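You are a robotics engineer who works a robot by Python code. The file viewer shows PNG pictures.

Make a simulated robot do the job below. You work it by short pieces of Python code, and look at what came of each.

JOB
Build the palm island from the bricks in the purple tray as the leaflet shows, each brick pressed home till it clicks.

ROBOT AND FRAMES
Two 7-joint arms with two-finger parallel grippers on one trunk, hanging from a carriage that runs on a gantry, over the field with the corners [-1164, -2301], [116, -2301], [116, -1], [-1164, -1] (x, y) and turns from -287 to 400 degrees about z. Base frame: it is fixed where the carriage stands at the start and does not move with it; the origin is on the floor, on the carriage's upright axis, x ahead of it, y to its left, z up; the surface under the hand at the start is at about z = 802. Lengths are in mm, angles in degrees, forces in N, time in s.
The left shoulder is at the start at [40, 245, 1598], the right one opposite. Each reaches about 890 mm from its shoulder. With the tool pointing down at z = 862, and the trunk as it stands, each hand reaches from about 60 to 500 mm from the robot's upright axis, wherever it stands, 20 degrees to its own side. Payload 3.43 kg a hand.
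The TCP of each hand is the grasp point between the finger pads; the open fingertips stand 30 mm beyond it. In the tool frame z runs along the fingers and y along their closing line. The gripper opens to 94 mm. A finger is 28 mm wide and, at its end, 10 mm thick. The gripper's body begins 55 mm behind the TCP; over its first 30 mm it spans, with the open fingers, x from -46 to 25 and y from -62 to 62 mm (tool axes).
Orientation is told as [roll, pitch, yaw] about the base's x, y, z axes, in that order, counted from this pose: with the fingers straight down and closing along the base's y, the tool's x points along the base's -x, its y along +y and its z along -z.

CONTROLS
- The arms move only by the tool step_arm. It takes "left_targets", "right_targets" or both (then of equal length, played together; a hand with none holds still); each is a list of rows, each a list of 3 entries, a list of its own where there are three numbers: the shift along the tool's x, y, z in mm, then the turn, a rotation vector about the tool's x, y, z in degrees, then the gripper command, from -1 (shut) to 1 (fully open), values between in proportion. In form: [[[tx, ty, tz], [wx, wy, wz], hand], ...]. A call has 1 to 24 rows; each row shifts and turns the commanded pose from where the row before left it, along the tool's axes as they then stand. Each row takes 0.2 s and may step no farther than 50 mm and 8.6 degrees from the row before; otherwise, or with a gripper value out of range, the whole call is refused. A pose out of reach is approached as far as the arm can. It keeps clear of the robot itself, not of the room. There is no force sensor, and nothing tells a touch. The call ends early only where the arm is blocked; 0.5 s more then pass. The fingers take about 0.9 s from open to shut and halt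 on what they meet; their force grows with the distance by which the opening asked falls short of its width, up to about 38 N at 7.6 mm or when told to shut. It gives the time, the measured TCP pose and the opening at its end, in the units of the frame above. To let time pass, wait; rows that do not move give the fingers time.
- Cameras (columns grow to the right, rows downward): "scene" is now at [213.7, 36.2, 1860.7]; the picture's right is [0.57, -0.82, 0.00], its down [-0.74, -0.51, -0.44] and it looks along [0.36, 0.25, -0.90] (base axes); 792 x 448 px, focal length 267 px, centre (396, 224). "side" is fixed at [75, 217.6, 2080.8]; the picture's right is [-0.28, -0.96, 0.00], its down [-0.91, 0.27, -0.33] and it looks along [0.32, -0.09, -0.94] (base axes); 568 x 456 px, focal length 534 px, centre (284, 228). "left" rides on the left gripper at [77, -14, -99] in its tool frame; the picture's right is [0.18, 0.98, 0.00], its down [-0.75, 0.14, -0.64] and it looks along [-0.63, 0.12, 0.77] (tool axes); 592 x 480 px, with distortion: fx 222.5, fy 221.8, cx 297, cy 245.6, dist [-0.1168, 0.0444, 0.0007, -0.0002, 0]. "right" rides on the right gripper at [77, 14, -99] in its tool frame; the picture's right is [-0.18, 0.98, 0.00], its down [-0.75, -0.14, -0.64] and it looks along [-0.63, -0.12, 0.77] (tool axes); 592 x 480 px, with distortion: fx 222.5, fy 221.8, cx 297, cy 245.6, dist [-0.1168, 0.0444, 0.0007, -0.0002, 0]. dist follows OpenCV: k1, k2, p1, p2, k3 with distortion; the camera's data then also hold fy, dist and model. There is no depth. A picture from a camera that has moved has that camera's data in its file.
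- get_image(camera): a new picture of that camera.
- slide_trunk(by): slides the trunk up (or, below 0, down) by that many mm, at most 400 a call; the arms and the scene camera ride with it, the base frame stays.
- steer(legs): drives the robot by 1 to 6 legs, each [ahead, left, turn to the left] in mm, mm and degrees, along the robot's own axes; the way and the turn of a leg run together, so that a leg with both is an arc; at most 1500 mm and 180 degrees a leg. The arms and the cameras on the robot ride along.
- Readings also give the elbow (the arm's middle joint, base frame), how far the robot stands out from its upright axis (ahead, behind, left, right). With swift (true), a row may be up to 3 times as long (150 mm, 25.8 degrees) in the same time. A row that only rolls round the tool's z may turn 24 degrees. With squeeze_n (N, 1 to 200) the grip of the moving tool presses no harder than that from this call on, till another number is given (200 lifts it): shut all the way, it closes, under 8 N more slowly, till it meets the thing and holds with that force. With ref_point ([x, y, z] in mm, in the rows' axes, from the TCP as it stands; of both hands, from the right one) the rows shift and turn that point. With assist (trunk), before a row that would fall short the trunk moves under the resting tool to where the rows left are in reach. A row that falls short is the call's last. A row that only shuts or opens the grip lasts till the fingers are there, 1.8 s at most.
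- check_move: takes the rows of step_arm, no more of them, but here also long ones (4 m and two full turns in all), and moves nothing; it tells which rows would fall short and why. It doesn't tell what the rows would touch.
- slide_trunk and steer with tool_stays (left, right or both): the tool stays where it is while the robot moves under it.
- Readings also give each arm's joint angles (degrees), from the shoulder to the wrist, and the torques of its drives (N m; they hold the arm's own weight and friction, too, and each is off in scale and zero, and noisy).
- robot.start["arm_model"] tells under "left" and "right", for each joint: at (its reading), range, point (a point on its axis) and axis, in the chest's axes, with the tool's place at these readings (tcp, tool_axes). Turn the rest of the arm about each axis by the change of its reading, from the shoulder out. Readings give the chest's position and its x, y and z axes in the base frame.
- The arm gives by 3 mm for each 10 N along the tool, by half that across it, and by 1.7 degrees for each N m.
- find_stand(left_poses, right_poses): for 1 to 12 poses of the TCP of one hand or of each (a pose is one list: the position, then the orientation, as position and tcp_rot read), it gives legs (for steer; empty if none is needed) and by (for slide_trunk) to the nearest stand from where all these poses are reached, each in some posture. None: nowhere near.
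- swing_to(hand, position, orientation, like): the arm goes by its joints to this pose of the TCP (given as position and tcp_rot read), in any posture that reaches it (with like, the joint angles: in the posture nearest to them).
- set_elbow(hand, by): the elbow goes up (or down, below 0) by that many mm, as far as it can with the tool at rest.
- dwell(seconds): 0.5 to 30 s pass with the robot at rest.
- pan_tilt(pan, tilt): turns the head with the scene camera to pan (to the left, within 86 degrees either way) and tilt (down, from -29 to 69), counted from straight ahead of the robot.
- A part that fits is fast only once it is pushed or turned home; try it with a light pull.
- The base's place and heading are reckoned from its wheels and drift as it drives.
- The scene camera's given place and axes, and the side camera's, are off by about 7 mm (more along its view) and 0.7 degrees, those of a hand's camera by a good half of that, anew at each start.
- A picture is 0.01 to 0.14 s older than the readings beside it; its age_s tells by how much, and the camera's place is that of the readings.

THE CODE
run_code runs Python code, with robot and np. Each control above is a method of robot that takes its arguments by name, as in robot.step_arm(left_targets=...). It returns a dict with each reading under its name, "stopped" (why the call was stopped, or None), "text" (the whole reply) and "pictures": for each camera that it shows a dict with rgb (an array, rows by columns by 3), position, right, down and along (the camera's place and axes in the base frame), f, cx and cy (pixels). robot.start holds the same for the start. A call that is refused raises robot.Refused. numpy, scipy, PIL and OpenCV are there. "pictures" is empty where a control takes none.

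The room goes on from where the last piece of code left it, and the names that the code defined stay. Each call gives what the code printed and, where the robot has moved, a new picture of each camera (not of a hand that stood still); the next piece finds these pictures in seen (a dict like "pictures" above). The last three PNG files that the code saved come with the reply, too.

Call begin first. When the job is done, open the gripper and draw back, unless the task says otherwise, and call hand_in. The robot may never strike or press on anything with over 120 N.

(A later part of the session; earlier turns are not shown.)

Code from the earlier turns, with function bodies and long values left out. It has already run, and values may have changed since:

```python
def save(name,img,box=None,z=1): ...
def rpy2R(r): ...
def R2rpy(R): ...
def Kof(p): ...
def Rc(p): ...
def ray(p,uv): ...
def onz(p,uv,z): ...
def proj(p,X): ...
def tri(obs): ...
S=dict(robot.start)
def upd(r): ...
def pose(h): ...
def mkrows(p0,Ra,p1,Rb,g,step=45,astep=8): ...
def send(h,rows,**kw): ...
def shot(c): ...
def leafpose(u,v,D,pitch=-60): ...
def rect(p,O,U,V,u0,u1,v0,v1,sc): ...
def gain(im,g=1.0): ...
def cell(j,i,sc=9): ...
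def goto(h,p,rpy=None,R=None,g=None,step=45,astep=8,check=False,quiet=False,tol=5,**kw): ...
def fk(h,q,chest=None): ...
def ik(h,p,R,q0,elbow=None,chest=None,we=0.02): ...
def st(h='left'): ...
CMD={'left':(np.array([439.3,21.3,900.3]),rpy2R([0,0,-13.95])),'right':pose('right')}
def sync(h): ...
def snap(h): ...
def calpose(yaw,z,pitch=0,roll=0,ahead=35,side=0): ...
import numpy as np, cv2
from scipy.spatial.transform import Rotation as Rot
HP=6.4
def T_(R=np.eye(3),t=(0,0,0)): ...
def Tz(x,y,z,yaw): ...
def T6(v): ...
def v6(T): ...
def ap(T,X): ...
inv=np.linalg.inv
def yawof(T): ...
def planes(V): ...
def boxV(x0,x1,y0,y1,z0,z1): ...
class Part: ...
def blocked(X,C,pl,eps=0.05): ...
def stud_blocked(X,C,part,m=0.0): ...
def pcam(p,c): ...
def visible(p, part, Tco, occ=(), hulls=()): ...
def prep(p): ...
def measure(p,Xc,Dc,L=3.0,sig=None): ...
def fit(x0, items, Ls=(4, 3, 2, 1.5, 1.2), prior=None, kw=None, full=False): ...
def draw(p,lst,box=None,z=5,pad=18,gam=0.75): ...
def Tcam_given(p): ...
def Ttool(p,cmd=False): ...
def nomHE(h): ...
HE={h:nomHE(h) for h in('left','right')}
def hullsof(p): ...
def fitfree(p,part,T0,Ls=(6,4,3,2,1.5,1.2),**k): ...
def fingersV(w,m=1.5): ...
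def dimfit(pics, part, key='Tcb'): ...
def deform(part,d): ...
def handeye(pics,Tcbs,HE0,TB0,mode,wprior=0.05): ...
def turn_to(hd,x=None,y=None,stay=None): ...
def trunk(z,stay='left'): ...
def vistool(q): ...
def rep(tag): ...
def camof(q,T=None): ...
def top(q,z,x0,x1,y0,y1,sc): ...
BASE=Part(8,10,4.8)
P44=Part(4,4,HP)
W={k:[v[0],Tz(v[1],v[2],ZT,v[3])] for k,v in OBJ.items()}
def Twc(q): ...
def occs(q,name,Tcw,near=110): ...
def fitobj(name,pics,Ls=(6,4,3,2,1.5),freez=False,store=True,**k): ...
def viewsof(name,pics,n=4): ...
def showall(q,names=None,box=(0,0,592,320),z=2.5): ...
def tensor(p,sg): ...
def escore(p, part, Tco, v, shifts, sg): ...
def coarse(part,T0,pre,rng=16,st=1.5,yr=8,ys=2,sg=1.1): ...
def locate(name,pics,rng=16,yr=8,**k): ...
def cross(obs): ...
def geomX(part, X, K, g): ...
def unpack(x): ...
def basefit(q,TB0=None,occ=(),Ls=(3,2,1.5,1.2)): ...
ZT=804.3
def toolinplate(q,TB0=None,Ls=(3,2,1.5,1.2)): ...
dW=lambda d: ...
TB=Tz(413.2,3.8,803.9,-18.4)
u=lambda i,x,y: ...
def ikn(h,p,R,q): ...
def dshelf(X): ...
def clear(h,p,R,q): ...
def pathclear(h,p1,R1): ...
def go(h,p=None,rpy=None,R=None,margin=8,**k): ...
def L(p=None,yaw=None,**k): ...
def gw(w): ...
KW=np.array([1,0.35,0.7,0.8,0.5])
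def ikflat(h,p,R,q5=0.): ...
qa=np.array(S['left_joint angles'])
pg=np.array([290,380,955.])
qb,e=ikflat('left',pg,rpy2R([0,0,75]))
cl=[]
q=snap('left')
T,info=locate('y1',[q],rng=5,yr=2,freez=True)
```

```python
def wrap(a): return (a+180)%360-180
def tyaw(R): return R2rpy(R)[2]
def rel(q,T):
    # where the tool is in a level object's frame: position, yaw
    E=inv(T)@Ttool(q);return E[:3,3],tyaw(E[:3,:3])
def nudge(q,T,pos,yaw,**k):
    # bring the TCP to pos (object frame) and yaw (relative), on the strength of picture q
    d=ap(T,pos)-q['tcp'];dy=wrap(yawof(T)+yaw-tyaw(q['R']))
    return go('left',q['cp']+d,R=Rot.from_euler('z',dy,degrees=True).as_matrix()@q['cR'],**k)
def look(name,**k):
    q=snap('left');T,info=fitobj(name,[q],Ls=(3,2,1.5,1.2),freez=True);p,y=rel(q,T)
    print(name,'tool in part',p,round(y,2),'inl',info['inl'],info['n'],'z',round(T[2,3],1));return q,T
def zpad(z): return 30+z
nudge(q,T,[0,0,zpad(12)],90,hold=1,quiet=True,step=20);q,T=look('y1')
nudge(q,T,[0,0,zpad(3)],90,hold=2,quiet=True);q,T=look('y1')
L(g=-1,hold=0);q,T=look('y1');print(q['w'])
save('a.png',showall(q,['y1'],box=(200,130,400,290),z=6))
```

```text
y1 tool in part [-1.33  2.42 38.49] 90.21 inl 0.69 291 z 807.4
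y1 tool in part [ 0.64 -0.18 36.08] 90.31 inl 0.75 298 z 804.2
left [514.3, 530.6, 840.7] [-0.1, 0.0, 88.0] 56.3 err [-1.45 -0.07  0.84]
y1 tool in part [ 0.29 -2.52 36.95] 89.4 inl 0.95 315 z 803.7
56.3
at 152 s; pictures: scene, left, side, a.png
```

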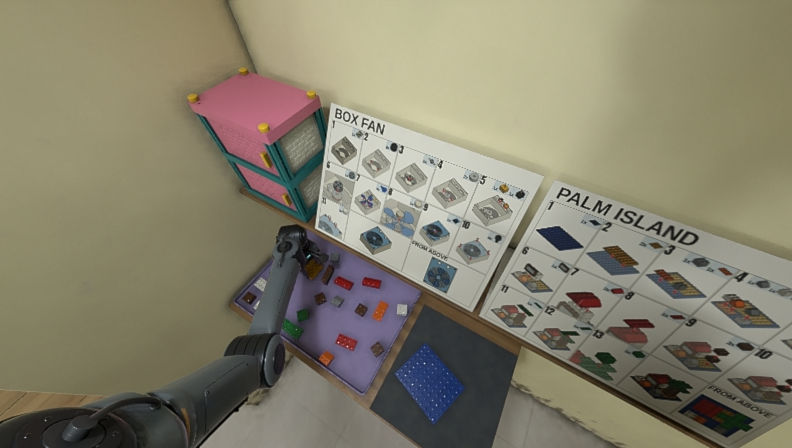

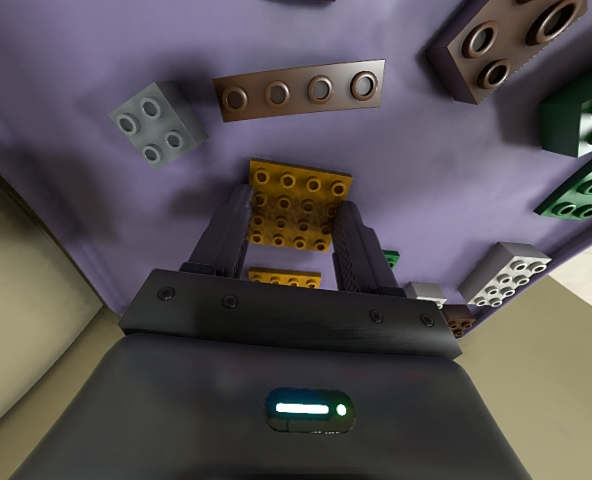

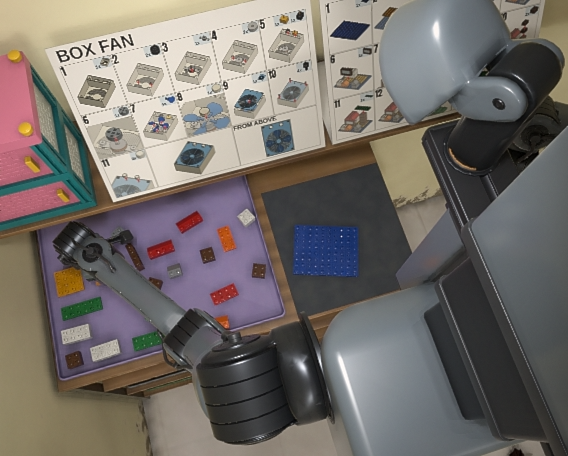

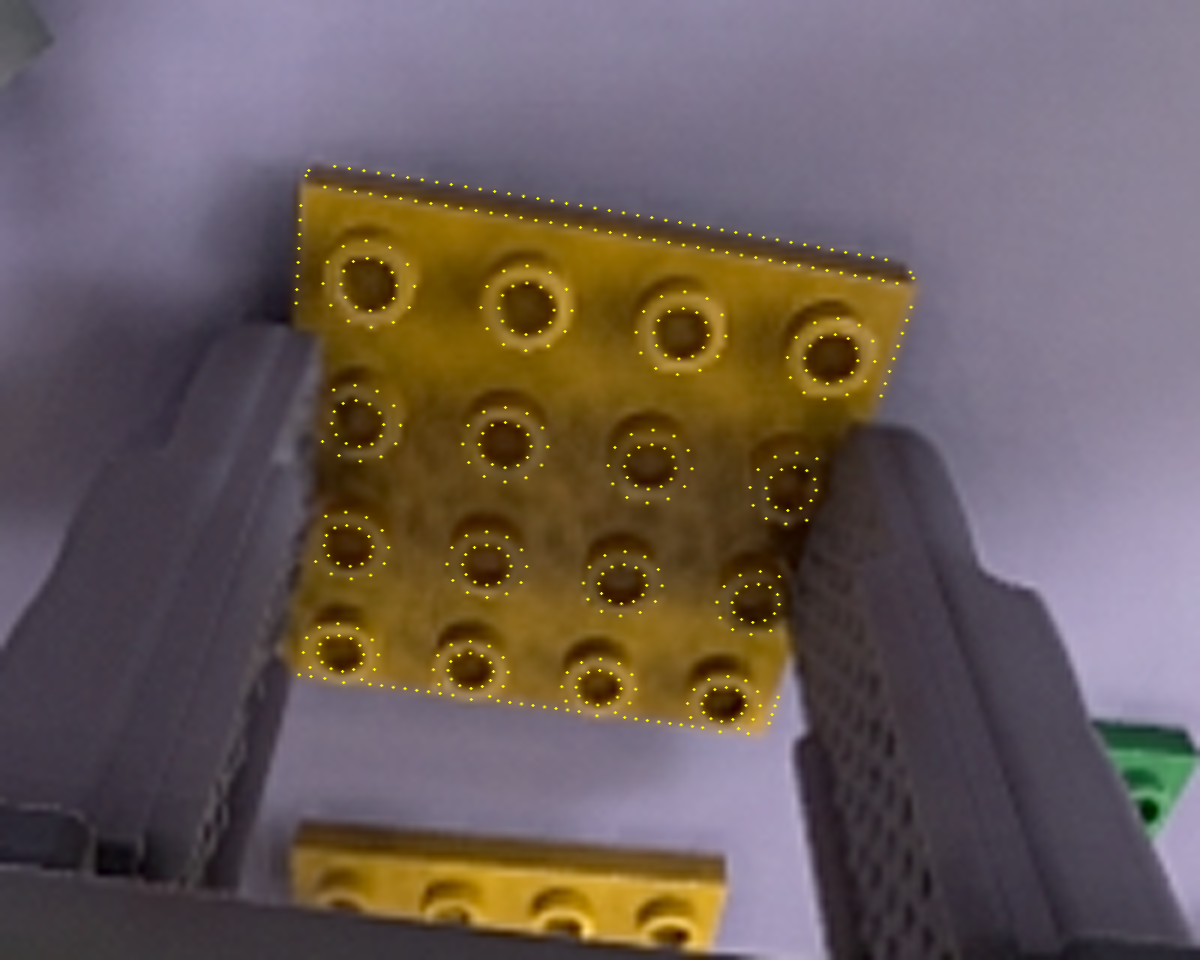

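```python
def quality(pre,part,Tf):
    # share of the visible model edge points that lie on a picture edge
    num=den=0
    for q,Tcw,o,h in pre:
        T=Tcw@Tf;v=visible(q,part,T,o,h)
        if not v.any(): continue
        X=ap(T,part.X[v]);m,n,w=measure(q,X,part.D[v]@T[:3,:3].T,1.5);r=((pcam(q,X)-m)*n).sum(1);k=KW[part.K[v]]
        num+=(k*np.sqrt(w)*np.exp(-0.5*(r/0.45)**2)).sum();den+=k.sum()
    return num/max(den,1e-9)
def robust(q,part,Tc0,occ=(),hl=None,free='xyzr',rng=4,yr=2,zs=(0,),prior=None):
    # Tc0: first guess of the part in the camera frame
    hl=hullsof(q) if hl is None else hl;pre=[(q,np.eye(4),occ,hl)];best=None
    idx=[i for i,c in enumerate('xyzabr') if c in free]
    for dz in zs:
        T1=Tc0@Tz(0,0,dz,0)
        if rng>0: T1=coarse(part,T1,pre,rng=rng,st=0.8,yr=yr,ys=1,sg=0.8)
        def mk(x):
            v=np.zeros(6);v[idx]=x;return T1@T6(v)
        x,info=fit(np.zeros(len(idx)),lambda x:[(q,part,mk(x),occ,hl)],(2,1.5,1.2,1.2),prior=None if prior is None else (lambda x:prior(mk(x))))
        info['qual']=round(quality(pre,part,mk(x)),2)
        if best is None or info['qual']>best[1]['qual']: best=(mk(x),info)
    return best
def look(name,rng=4,yr=2,zs=(-1.2,0,1.2),q=None):
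    q=q or snap('left');Tcw=inv(Twc(q));part,T0=W[name];T0=T0.copy()
    pr=lambda T:np.array([((Twc(q)@T)[2,3]-ZT)/1.2])
    T0[2,3]=ZT
    Tc,info=robust(q,part,Tcw@T0,occs(q,name,Tcw),rng=rng,yr=yr,zs=zs,prior=pr);T=Twc(q)@Tc;W[name][1]=T;p,y=rel(q,T)
    print(name,'tool in part',p,round(y,2),'inl',info['inl'],'qual',info['qual'],info['n'],'z',round(T[2,3],1),'w',q['w']);q['info']=info;return q,T
def inhand(q,part,G0,rng=0,ztol=0.5,tilt=0.7,zs=(0,)):
    # G: part in the tool frame
    def pr(Tc):
        e=v6(inv(G0)@HE['left']@Tc);return np.array([e[2]/ztol,e[3]/tilt,e[4]/tilt])*0.7
    Tc,info=robust(q,part,inv(HE['left'])@G0,free='xyzabr',rng=rng,zs=zs,prior=pr);G=HE['left']@Tc;E=inv(G)
    print('  held: tool in part',E[:3,3],R2rpy(E[:3,:3]),'inl',info['inl'],'qual',info['qual'],'w',q['w']);return G,info
G=inv(Ttool(q))@T
L(CMD['left'][0]+[0,0,34],step=12,hold=1)
q=snap('left');G,info=inhand(q,P44,G,rng=2)
save('a.png',draw(q,[(P44,inv(HE['left'])@G,(),hullsof(q))],box=(200,130,400,290),z=6))
```

```text
left [514.5, 531.2, 873.8] [-0.3, 0.0, 88.0] 56.3 err [-1.25  0.53 -0.06]
  held: tool in part [ 0.49 -2.4  37.04] [ 0.29  0.34 89.49] inl 0.94 qual 0.75 w 56.3
at 153 s; pictures: scene, left, side, a.png
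```

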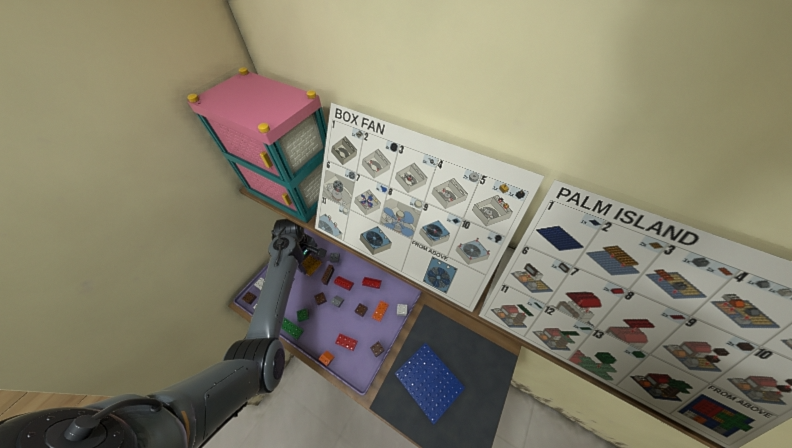

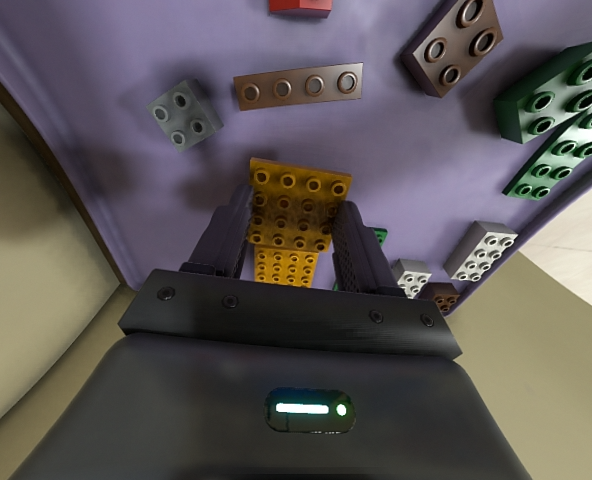

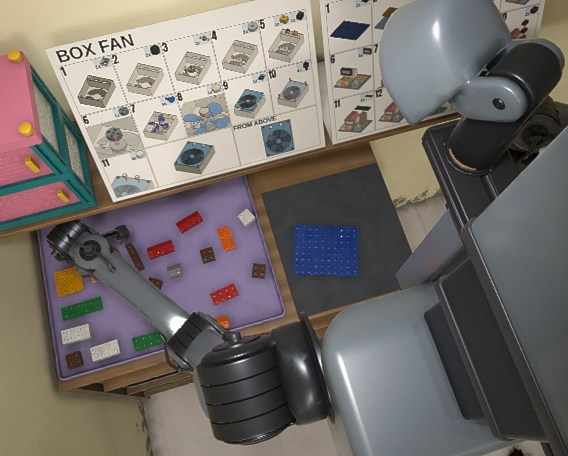

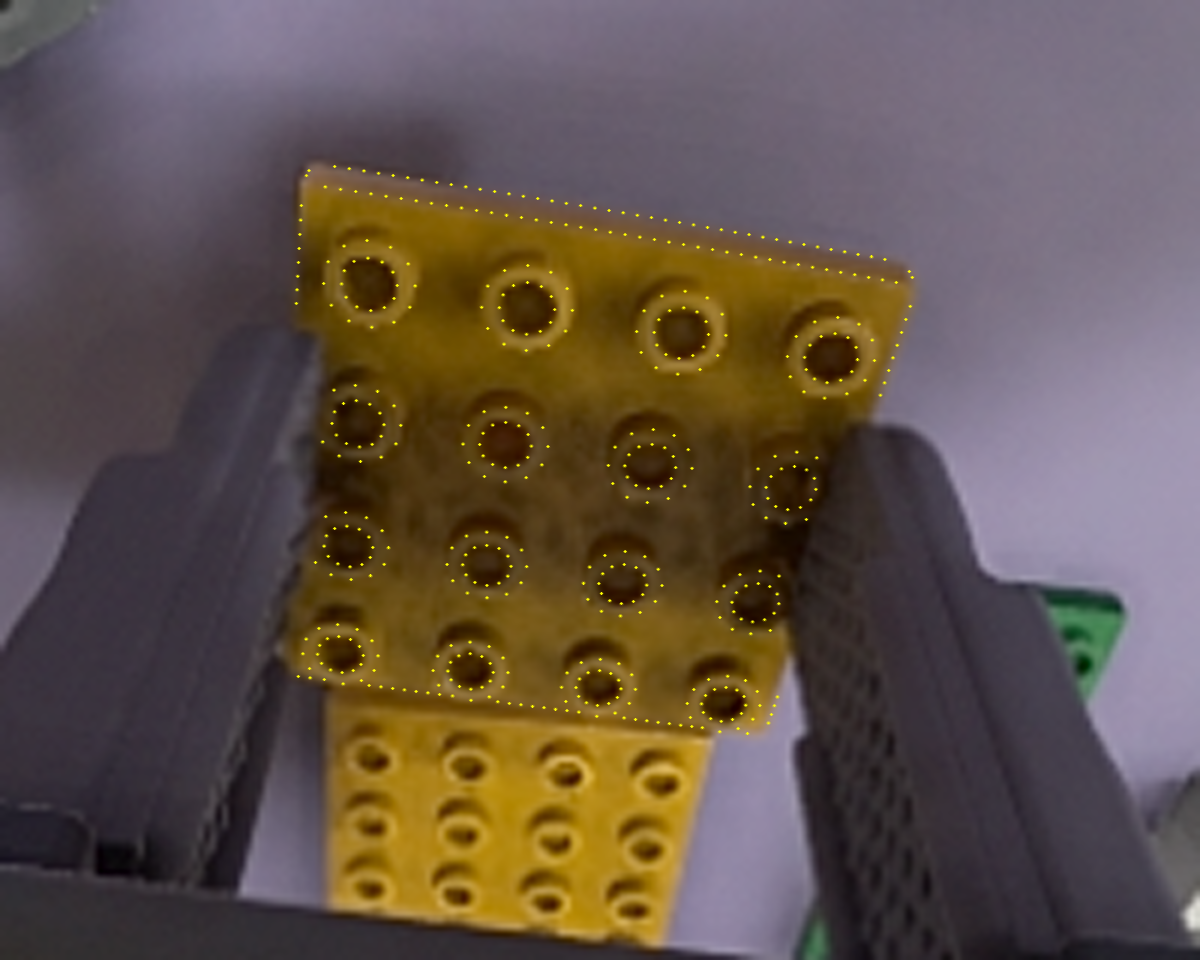

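```python
Z0=4.8
def cellT(c0,c1,r0,r1,lev,yaw=0): return Tz(((r0+r1)/2-3.5)*16,(4.5-(c0+c1)/2)*16,Z0+lev*HP,yaw)
BUILT=[]
def asmfit(q,held=None,rng=3,TB0=None,extra=()):
    global TB
    hl=hullsof(q);Tcw=inv(Twc(q));T0=Tcw@(TB if TB0 is None else TB0)
    parts=[(BASE,np.eye(4))]+[(p,T) for n,p,T in BUILT]
    ho=([] if held is None else [(held[0],inv(HE['left'])@held[1])])+list(extra)
    def occ(i,Tc): return ho+[(p,Tc@T) for j,(p,T) in enumerate(parts) if j!=i]
    if rng>0:
        g=np.arange(-rng,rng+.01,0.75);Gd=np.array([[a,b,c] for a in g for b in g for c in(-1.2,0,1.2)]);sc=0
        for i,(p,T) in enumerate(parts):
            v=visible(q,p,T0@T,occ(i,T0),hl)
            if v.sum()>5: sc=sc+escore(q,p,T0@T,v,Gd@T0[:3,:3].T,0.8)
        T0=T0@T_(t=Gd[np.argmax(sc)])
    O=[occ(i,T0) for i in range(len(parts))]
    def pr(x):
        E=Twc(q)@T0@T6(x);return np.array([E[0,2],E[1,2]])*57.3/0.25*0.7
    x,info=fit(np.zeros(6),lambda x:[(q,p,T0@T6(x)@T,O[i],hl) for i,(p,T) in enumerate(parts)],(2.5,1.5,1.2,1.2),prior=pr)
    Tc=T0@T6(x);Tw=Twc(q)@Tc;q['Tcb']=Tc;q['Tw']=Tw
    if info['inl']>0.75: TB=Tz(Tw[0,3],Tw[1,3],803.9,yawof(Tw))
    return Tc,info
def state(part,Tt,show=None,refit=True,rng=3,quiet=False):
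    # held part's error against its place Tt (base frame)
    global G
    q=snap('left')
    if refit:
        def pr(Tc):
            e=v6(inv(G)@HE['left']@Tc);return np.array([e[2]/0.4,e[3]/0.5,e[4]/0.5])*0.7
        Tc,ih=robust(q,part,inv(HE['left'])@G,free='xyzabr',rng=0,prior=pr);G=HE['left']@Tc
    else: ih={'inl':None}
    Tcb,info=asmfit(q,(part,G),rng=rng)
    E=inv(Tcb)@inv(HE['left'])@G;d=E[:3,3]-Tt[:3,3];rv=Rot.from_matrix(E[:3,:3]@Tt[:3,:3].T).as_rotvec(degrees=True)
    q['d']=d;q['rv']=rv;q['ok']=info['inl']>0.75 and (not refit or ih['inl']>0.7);q['E']=E;q['G']=G.copy()
    if not quiet: print('err',d,'rot',rv,'| inl',info['inl'],info['n'],ih['inl'],'| grip',inv(G)[:3,3],'| cmd z %.1f'%q['cp'][2],'base',q['Tw'][:2,3],'%.2f'%yawof(q['Tw']),'tq',S['left_joint torques'][:4:3])
    if show: save(show,drawstate(q,part))
    return q
def drawstate(q,part=None,box=(160,90,440,290),z=5):
    hl=hullsof(q);parts=[(BASE,q['Tcb'])]+[(p,q['Tcb']@T) for n,p,T in BUILT]+([(part,inv(HE['left'])@G)] if part is not None else [])
    return draw(q,[(p,T,[o for j,o in enumerate(parts) if j!=i],hl) for i,(p,T) in enumerate(parts)],box=box,z=z)
def hoverpose(Tt,h):
    T=TB@T_(t=[0,0,h])@Tt@inv(G);return T[:3,3],T[:3,:3]
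def correct(q,h,gain=1.0,rot=True,**k):
    # move so that the held part stands h above its place
    Rw=q['Tw'][:3,:3];d=Rw@(np.array([0,0,h])-q['d']*[gain,gain,1]);rv=-q['rv'].copy() if rot else np.zeros(3)
    rv[:2]*=np.abs(rv[:2])>0.45
    dR=Rot.from_rotvec(Rw@rv,degrees=True).as_matrix();c=q['cp']+q['cR']@G[:3,3]
    return go('left',c+d+dR@(q['cp']-c),R=dR@q['cR'],quiet=True,**{'hold':2,**k})
W.pop('y1')
Tt=cellT(1,4,3,6,0)
L([425,532,875]);L([420,400,895],80);L([420,180,895],72)
p,R=hoverpose(Tt,25);go('left',p,R=rpy2R([0,0,tyaw(R)]),hold=1)
q=state(P44,Tt,'a.png',rng=4.5);print(q['q'])
```

```text
left [424.6, 531.5, 875.8] [-0.3, 0.0, 87.9] 56.3 err [-0.4 -0.5  0.8]
left [418.4, 398.8, 897.2] [-0.2, -0.2, 80.3] 56.3 err [-1.6 -1.2  2.2]
left [419.1, 180.1, 894.5] [0.0, -0.3, 72.4] 56.3 err [-0.9  0.1 -0.5]
left [436.1, 27.0, 870.2] [-0.2, 0.0, 71.3] 56.3 err [-2.1   0.32 -0.54]
err [-0.87  1.44 25.08] rot [ 0.49 -0.34  0.18] | inl 0.84 875 0.95 | grip [ 0.49 -2.26 36.81] | cmd z 870.7 base [411.84   2.31] -18.43 tq [8.4, 9.75]
[0.2, 0.0, -36.4, 89.7, 12.6, -89.7, 95.2]
at 158 s; pictures: scene, left, side, a.png
```

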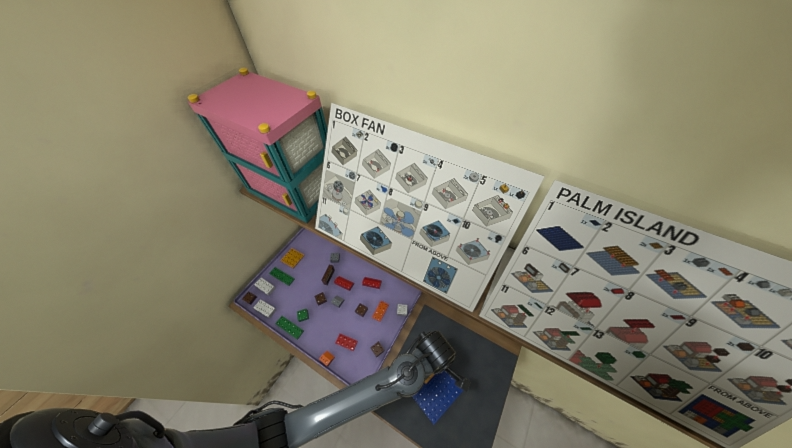

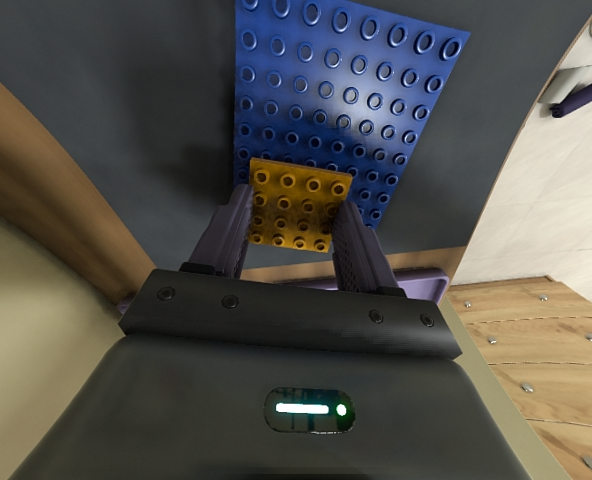

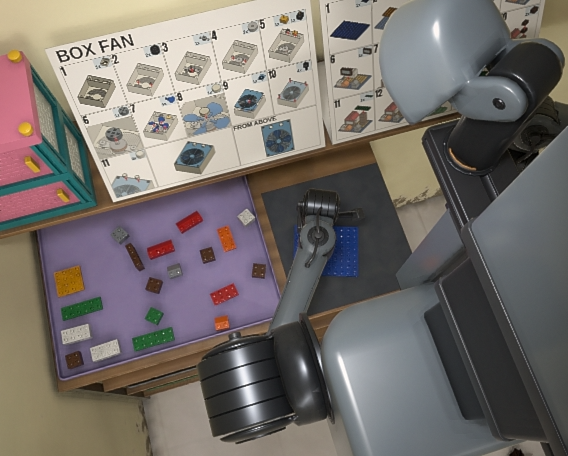

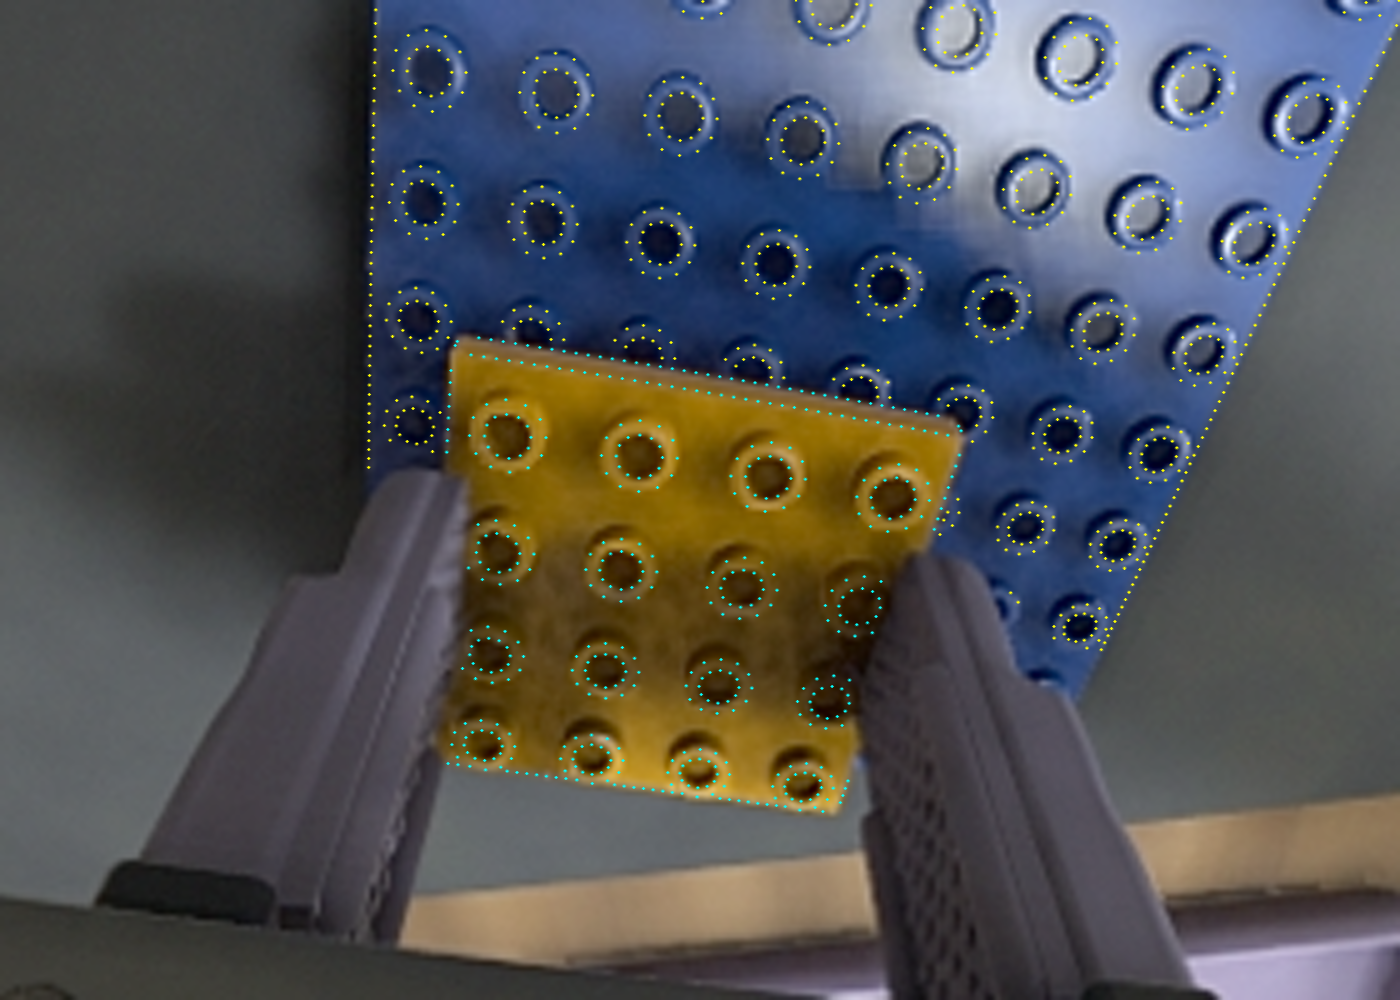

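```python
correct(q,9);q=state(P44,Tt)
for i in range(4):
    correct(q,6,gain=0.8);q=state(P44,Tt)
    if np.abs(q['d'][:2]).max()<0.3 and abs(q['rv'][2])<0.25: break
zs=q['cp'][2]-q['d'][2];print('seated cmd z',zs)
for h in(4.5,3.5,2.5,1.5,0.5,-0.5,-1.5):
    L(np.r_[CMD['left'][0][:2],zs+h],hold=2,quiet=True,tol=12);print(h,end=' ');q=state(P44,Tt)
    if q['d'][2]-h>2.5: break
save('a.png',drawstate(q,P44))
```

```text
err [ 0.5  -1.07  9.01] rot [-0.3  -0.16 -0.11] | inl 0.83 850 0.95 | grip [ 0.46 -2.29 36.78] | cmd z 854.7 base [412.59   2.77] -18.44 tq [8.85, 9.1]
err [0.82 0.32 6.38] rot [-0.28 -0.08 -0.11] | inl 0.83 839 0.96 | grip [ 0.46 -2.3  36.79] | cmd z 851.7 base [413.33   3.64] -18.42 tq [8.89, 9.45]
err [ 0.   -0.5   5.26] rot [-0.27 -0.01 -0.07] | inl 0.84 852 0.96 | grip [ 0.44 -2.31 36.78] | cmd z 851.3 base [412.77   3.08] -18.44 tq [8.39, 9.47]
err [-0.81  0.2   6.21] rot [-0.29 -0.05 -0.09] | inl 0.84 839 0.95 | grip [ 0.45 -2.3  36.78] | cmd z 852.0 base [412.13   2.85] -18.44 tq [9.13, 9.09]
err [0.66 0.33 6.25] rot [-0.29 -0.05  0.42] | inl 0.83 840 0.97 | grip [ 0.44 -2.31 36.78] | cmd z 851.8 base [412.34   3.46] -18.43 tq [8.33, 9.48]
seated cmd z 845.5696405088106
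4.5 err [0.66 0.38 4.1 ] rot [-0.31 -0.06  0.41] | inl 0.83 837 0.96 | grip [ 0.43 -2.33 36.79] | cmd z 850.1 base [412.62   3.23] -18.43 tq [8.82, 9.58]
3.5 err [0.11 0.18 3.58] rot [-0.22 -0.02  0.18] | inl 0.82 859 0.96 | grip [ 0.45 -2.31 36.78] | cmd z 849.1 base [412.3    2.81] -18.31 tq [8.72, 9.16]
2.5 err [0.1  0.16 3.54] rot [-0.2  -0.13  0.09] | inl 0.82 852 0.96 | grip [ 0.47 -2.32 36.79] | cmd z 848.1 base [412.35   2.85] -18.22 tq [8.23, 8.6]
1.5 err [0.09 0.13 3.28] rot [-0.21 -0.06 -0.01] | inl 0.83 866 0.96 | grip [ 0.45 -2.31 36.77] | cmd z 847.1 base [412.21   2.92] -18.24 tq [7.8, 7.92]
0.5 err [0.07 0.12 3.12] rot [-0.18 -0.   -0.01] | inl 0.84 857 0.96 | grip [ 0.45 -2.31 36.75] | cmd z 846.1 base [412.24   2.9 ] -18.24 tq [7.69, 7.17]
at 165 s; pictures: scene, left, side, a.png
```

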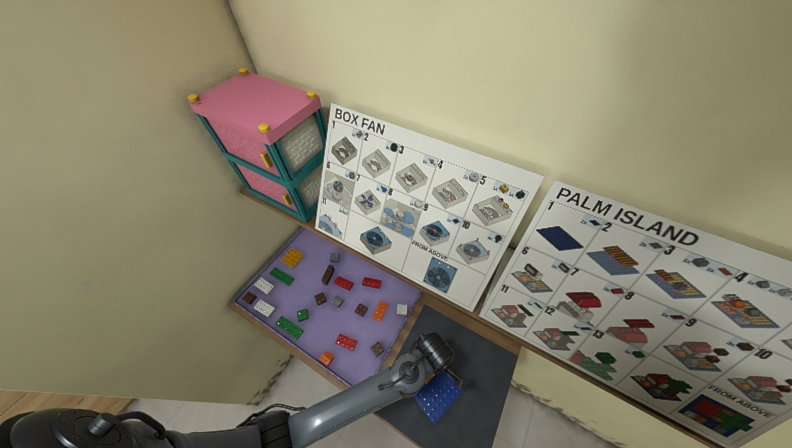

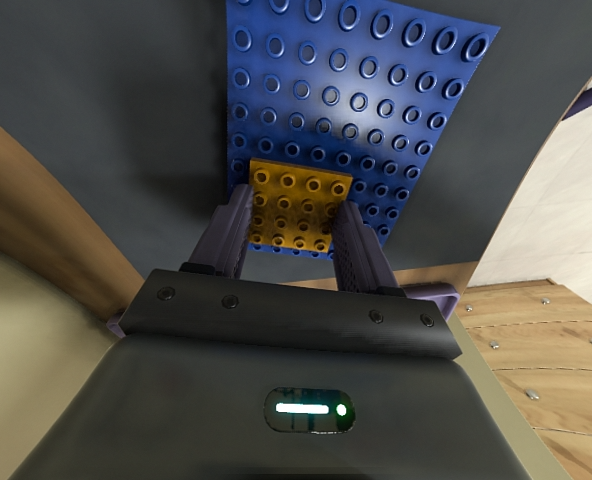

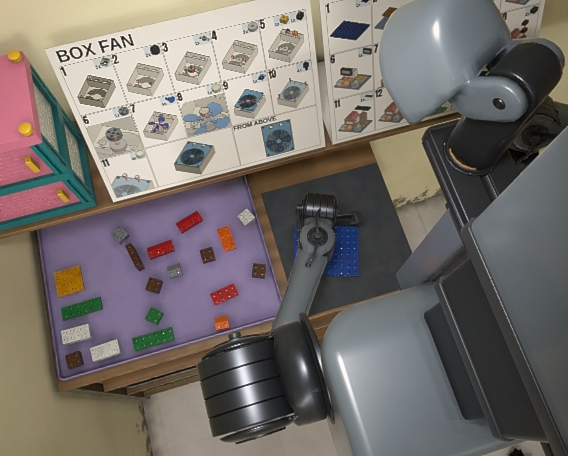

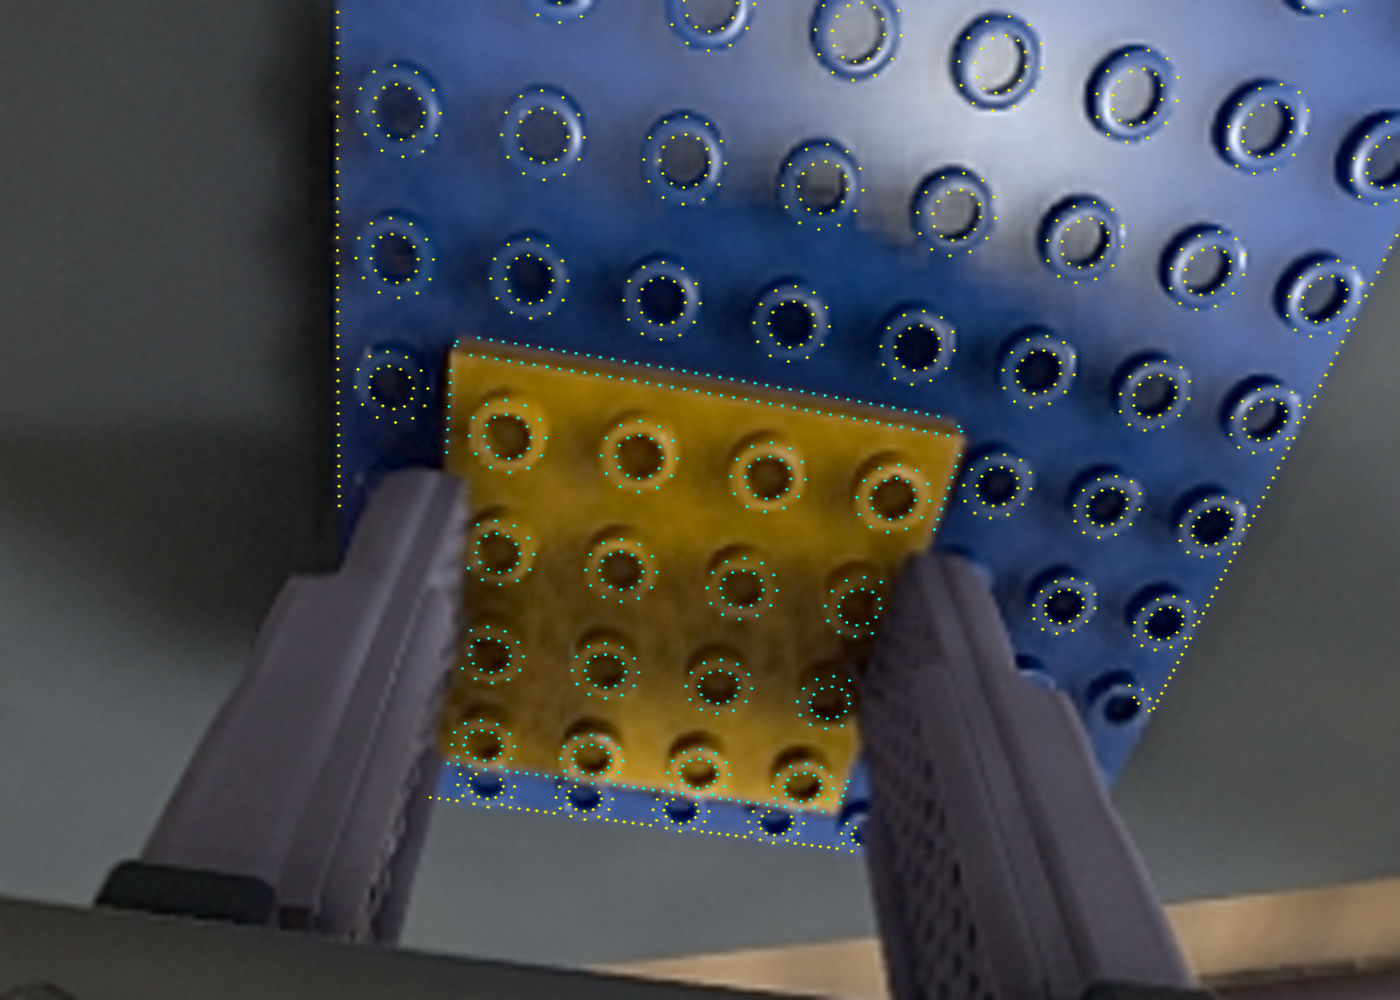

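```python
for h in np.arange(-1,-14,-1.5):
    L(np.r_[CMD['left'][0][:2],zs+h],hold=2,quiet=True,tol=22);print(h,end=' ');q=state(P44,Tt,rng=0)
    if q['d'][2]<0.3: break
save('a.png',drawstate(q,P44))
```

```text
-1.0 err [0.06 0.15 3.01] rot [-0.13  0.03 -0.01] | inl 0.84 855 0.96 | grip [ 0.47 -2.31 36.76] | cmd z 844.6 base [412.34   2.78] -18.24 tq [6.84, 6.23]
-2.5 err [0.03 0.16 2.94] rot [-0.12  0.11  0.01] | inl 0.84 859 0.95 | grip [ 0.46 -2.3  36.76] | cmd z 843.1 base [413.28   2.4 ] -18.25 tq [6.62, 5.57]
-4.0 err [0.04 0.15 2.86] rot [0.   0.15 0.02] | inl 0.84 854 0.95 | grip [ 0.46 -2.24 36.72] | cmd z 841.6 base [413.38   2.42] -18.27 tq [5.73, 4.23]
-5.5 err [0.04 0.15 2.8 ] rot [0.08 0.25 0.02] | inl 0.84 860 0.96 | grip [ 0.42 -2.2  36.71] | cmd z 840.1 base [413.38   2.34] -18.28 tq [5.48, 3.22]
-7.0 err [0.02 0.17 2.71] rot [0.13 0.25 0.01] | inl 0.83 863 0.96 | grip [ 0.43 -2.2  36.69] | cmd z 838.6 base [413.47   2.39] -18.31 tq [5.36, 2.61]
-8.5 err [0.03 0.19 2.57] rot [0.16 0.35 0.04] | inl 0.83 864 0.95 | grip [ 0.42 -2.21 36.64] | cmd z 837.1 base [413.5    2.39] -18.25 tq [4.58, 1.36]
-10.0 err [0.01 0.18 2.54] rot [0.18 0.4  0.03] | inl 0.83 869 0.95 | grip [ 0.4  -2.21 36.63] | cmd z 835.6 base [413.51   1.49] -18.25 tq [4.31, 0.42]
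-11.5 err [0.02 0.2  2.31] rot [0.12 0.53 0.05] | inl 0.83 860 0.95 | grip [ 0.4  -2.24 36.59] | cmd z 834.1 base [413.41   1.58] -18.37 tq [3.55, -0.94]
-13.0 err [ 0.02  0.27 -0.21] rot [0.17 0.45 0.05] | inl 0.85 847 0.96 | grip [ 0.43 -2.22 36.56] | cmd z 832.6 base [413.39   2.56] -18.38 tq [4.16, 0.43]
at 171 s; pictures: scene, left, side, a.png
```

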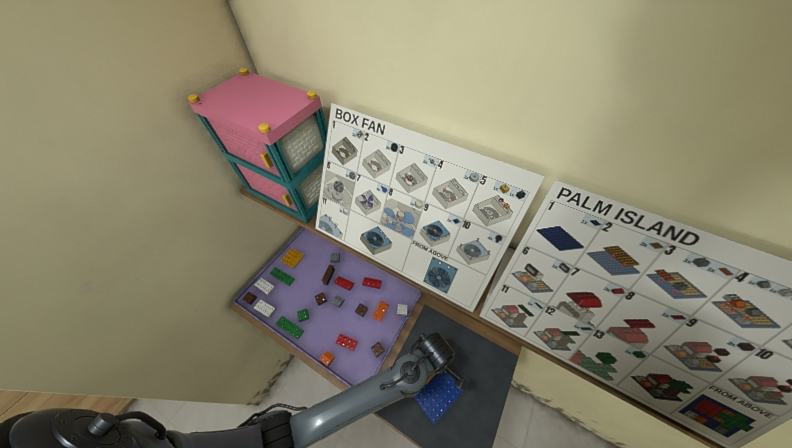

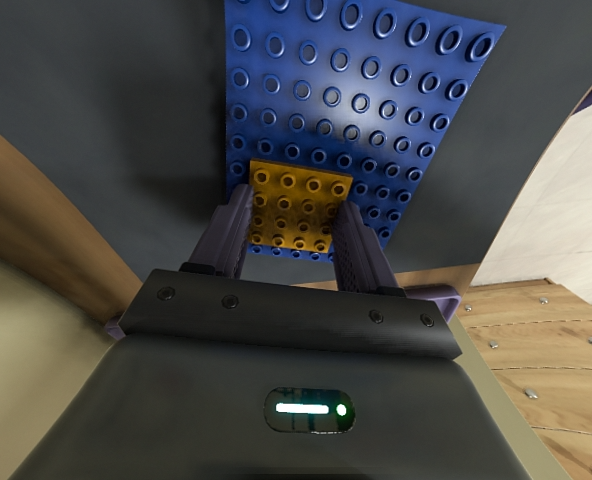

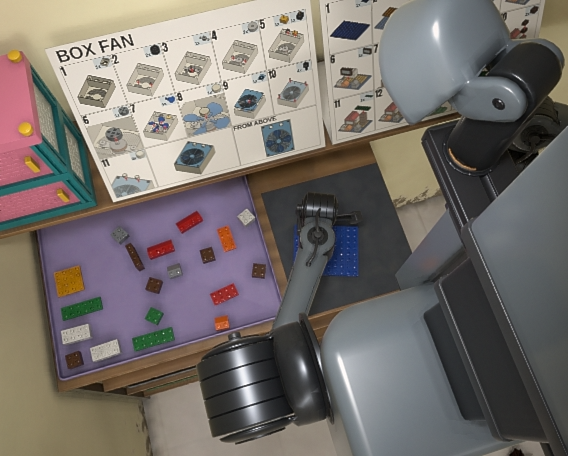

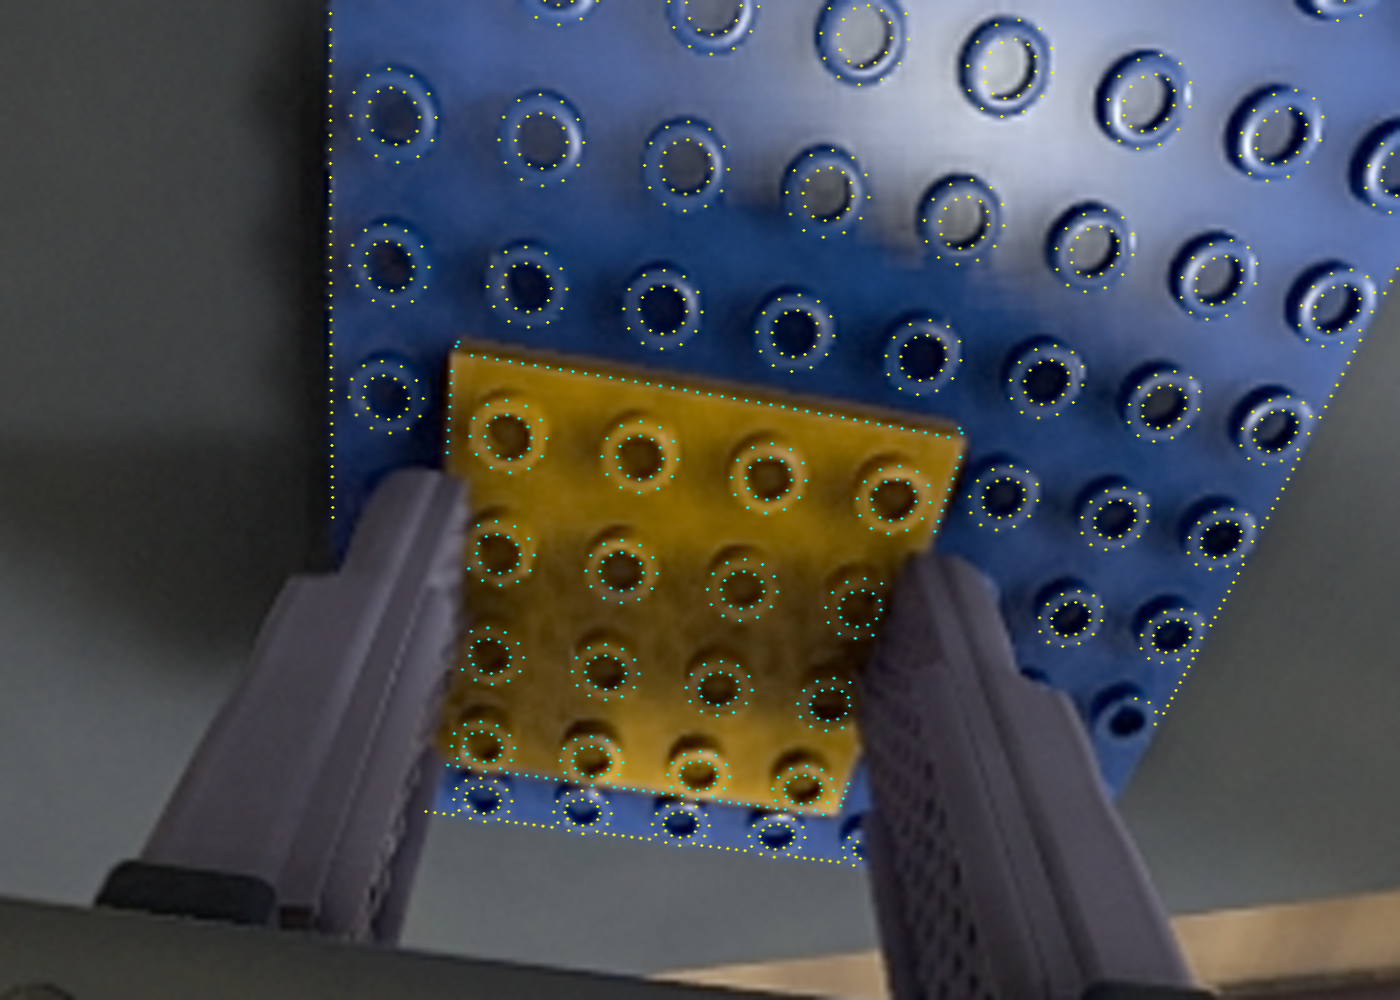

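```python
xy=CMD['left'][0][:2]
L(np.r_[xy,zs],hold=1,quiet=True,step=5);q=state(P44,Tt,rng=0)
L(np.r_[xy,zs+3],hold=2,quiet=True);q=state(P44,Tt,rng=1.5);print('base z',q['Tw'][2,3])
L(np.r_[xy,zs-0.5],hold=2,quiet=True,step=2)
L(g=gw(68),quiet=True)
L(np.r_[xy,zs+30],hold=1,step=15)
def verify(q,name,part,Tt,show=None):
    Tcb,info=asmfit(q,None,extra=[(part,inv(Twc(q))@TB@Tt)])
    occ=[(p,Tcb@T) for n,p,T in BUILT if n!=name]
    def pr(Tc):
        e=v6(inv(Tt)@inv(Tcb)@Tc);return np.array([e[3]/1.5,e[4]/1.5])*.7
    Tc,i2=robust(q,part,Tcb@Tt,occ,free='xyzabr',rng=1.6,yr=1,zs=(0,1.5,3),prior=pr);E=inv(Tcb)@Tc
    d=E[:3,3]-Tt[:3,3];print('verify',name,'err',d,Rot.from_matrix(E[:3,:3]@Tt[:3,:3].T).as_rotvec(degrees=True),'inl',info['inl'],i2['inl'],i2['qual']);return d
q=snap('left');verify(q,'y1',P44,Tt);BUILT.append(('y1',P44,Tt));save('a.png',drawstate(q))
```

```text
err [ 0.02  0.24 -0.15] rot [0.15 0.38 0.06] | inl 0.85 861 0.96 | grip [ 0.38 -2.23 36.56] | cmd z 845.6 base [413.52   2.55] -18.38 tq [8.39, 8.73]
err [ 0.02  0.23 -0.14] rot [0.13 0.36 0.05] | inl 0.84 862 0.96 | grip [ 0.38 -2.23 36.55] | cmd z 848.6 base [411.91   3.21] -18.28 tq [9.37, 9.21]
base z 806.4798355812702
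left [437.3, 24.9, 875.8] [0.2, 0.4, 71.7] 67.4 err [-1.28 -1.3   0.23]
verify y1 err [ 0.15 -0.11  0.51] [ 0.01  0.01 -0.02] inl 0.87 0.98 0.86
at 176 s; pictures: scene, left, side, a.png
```

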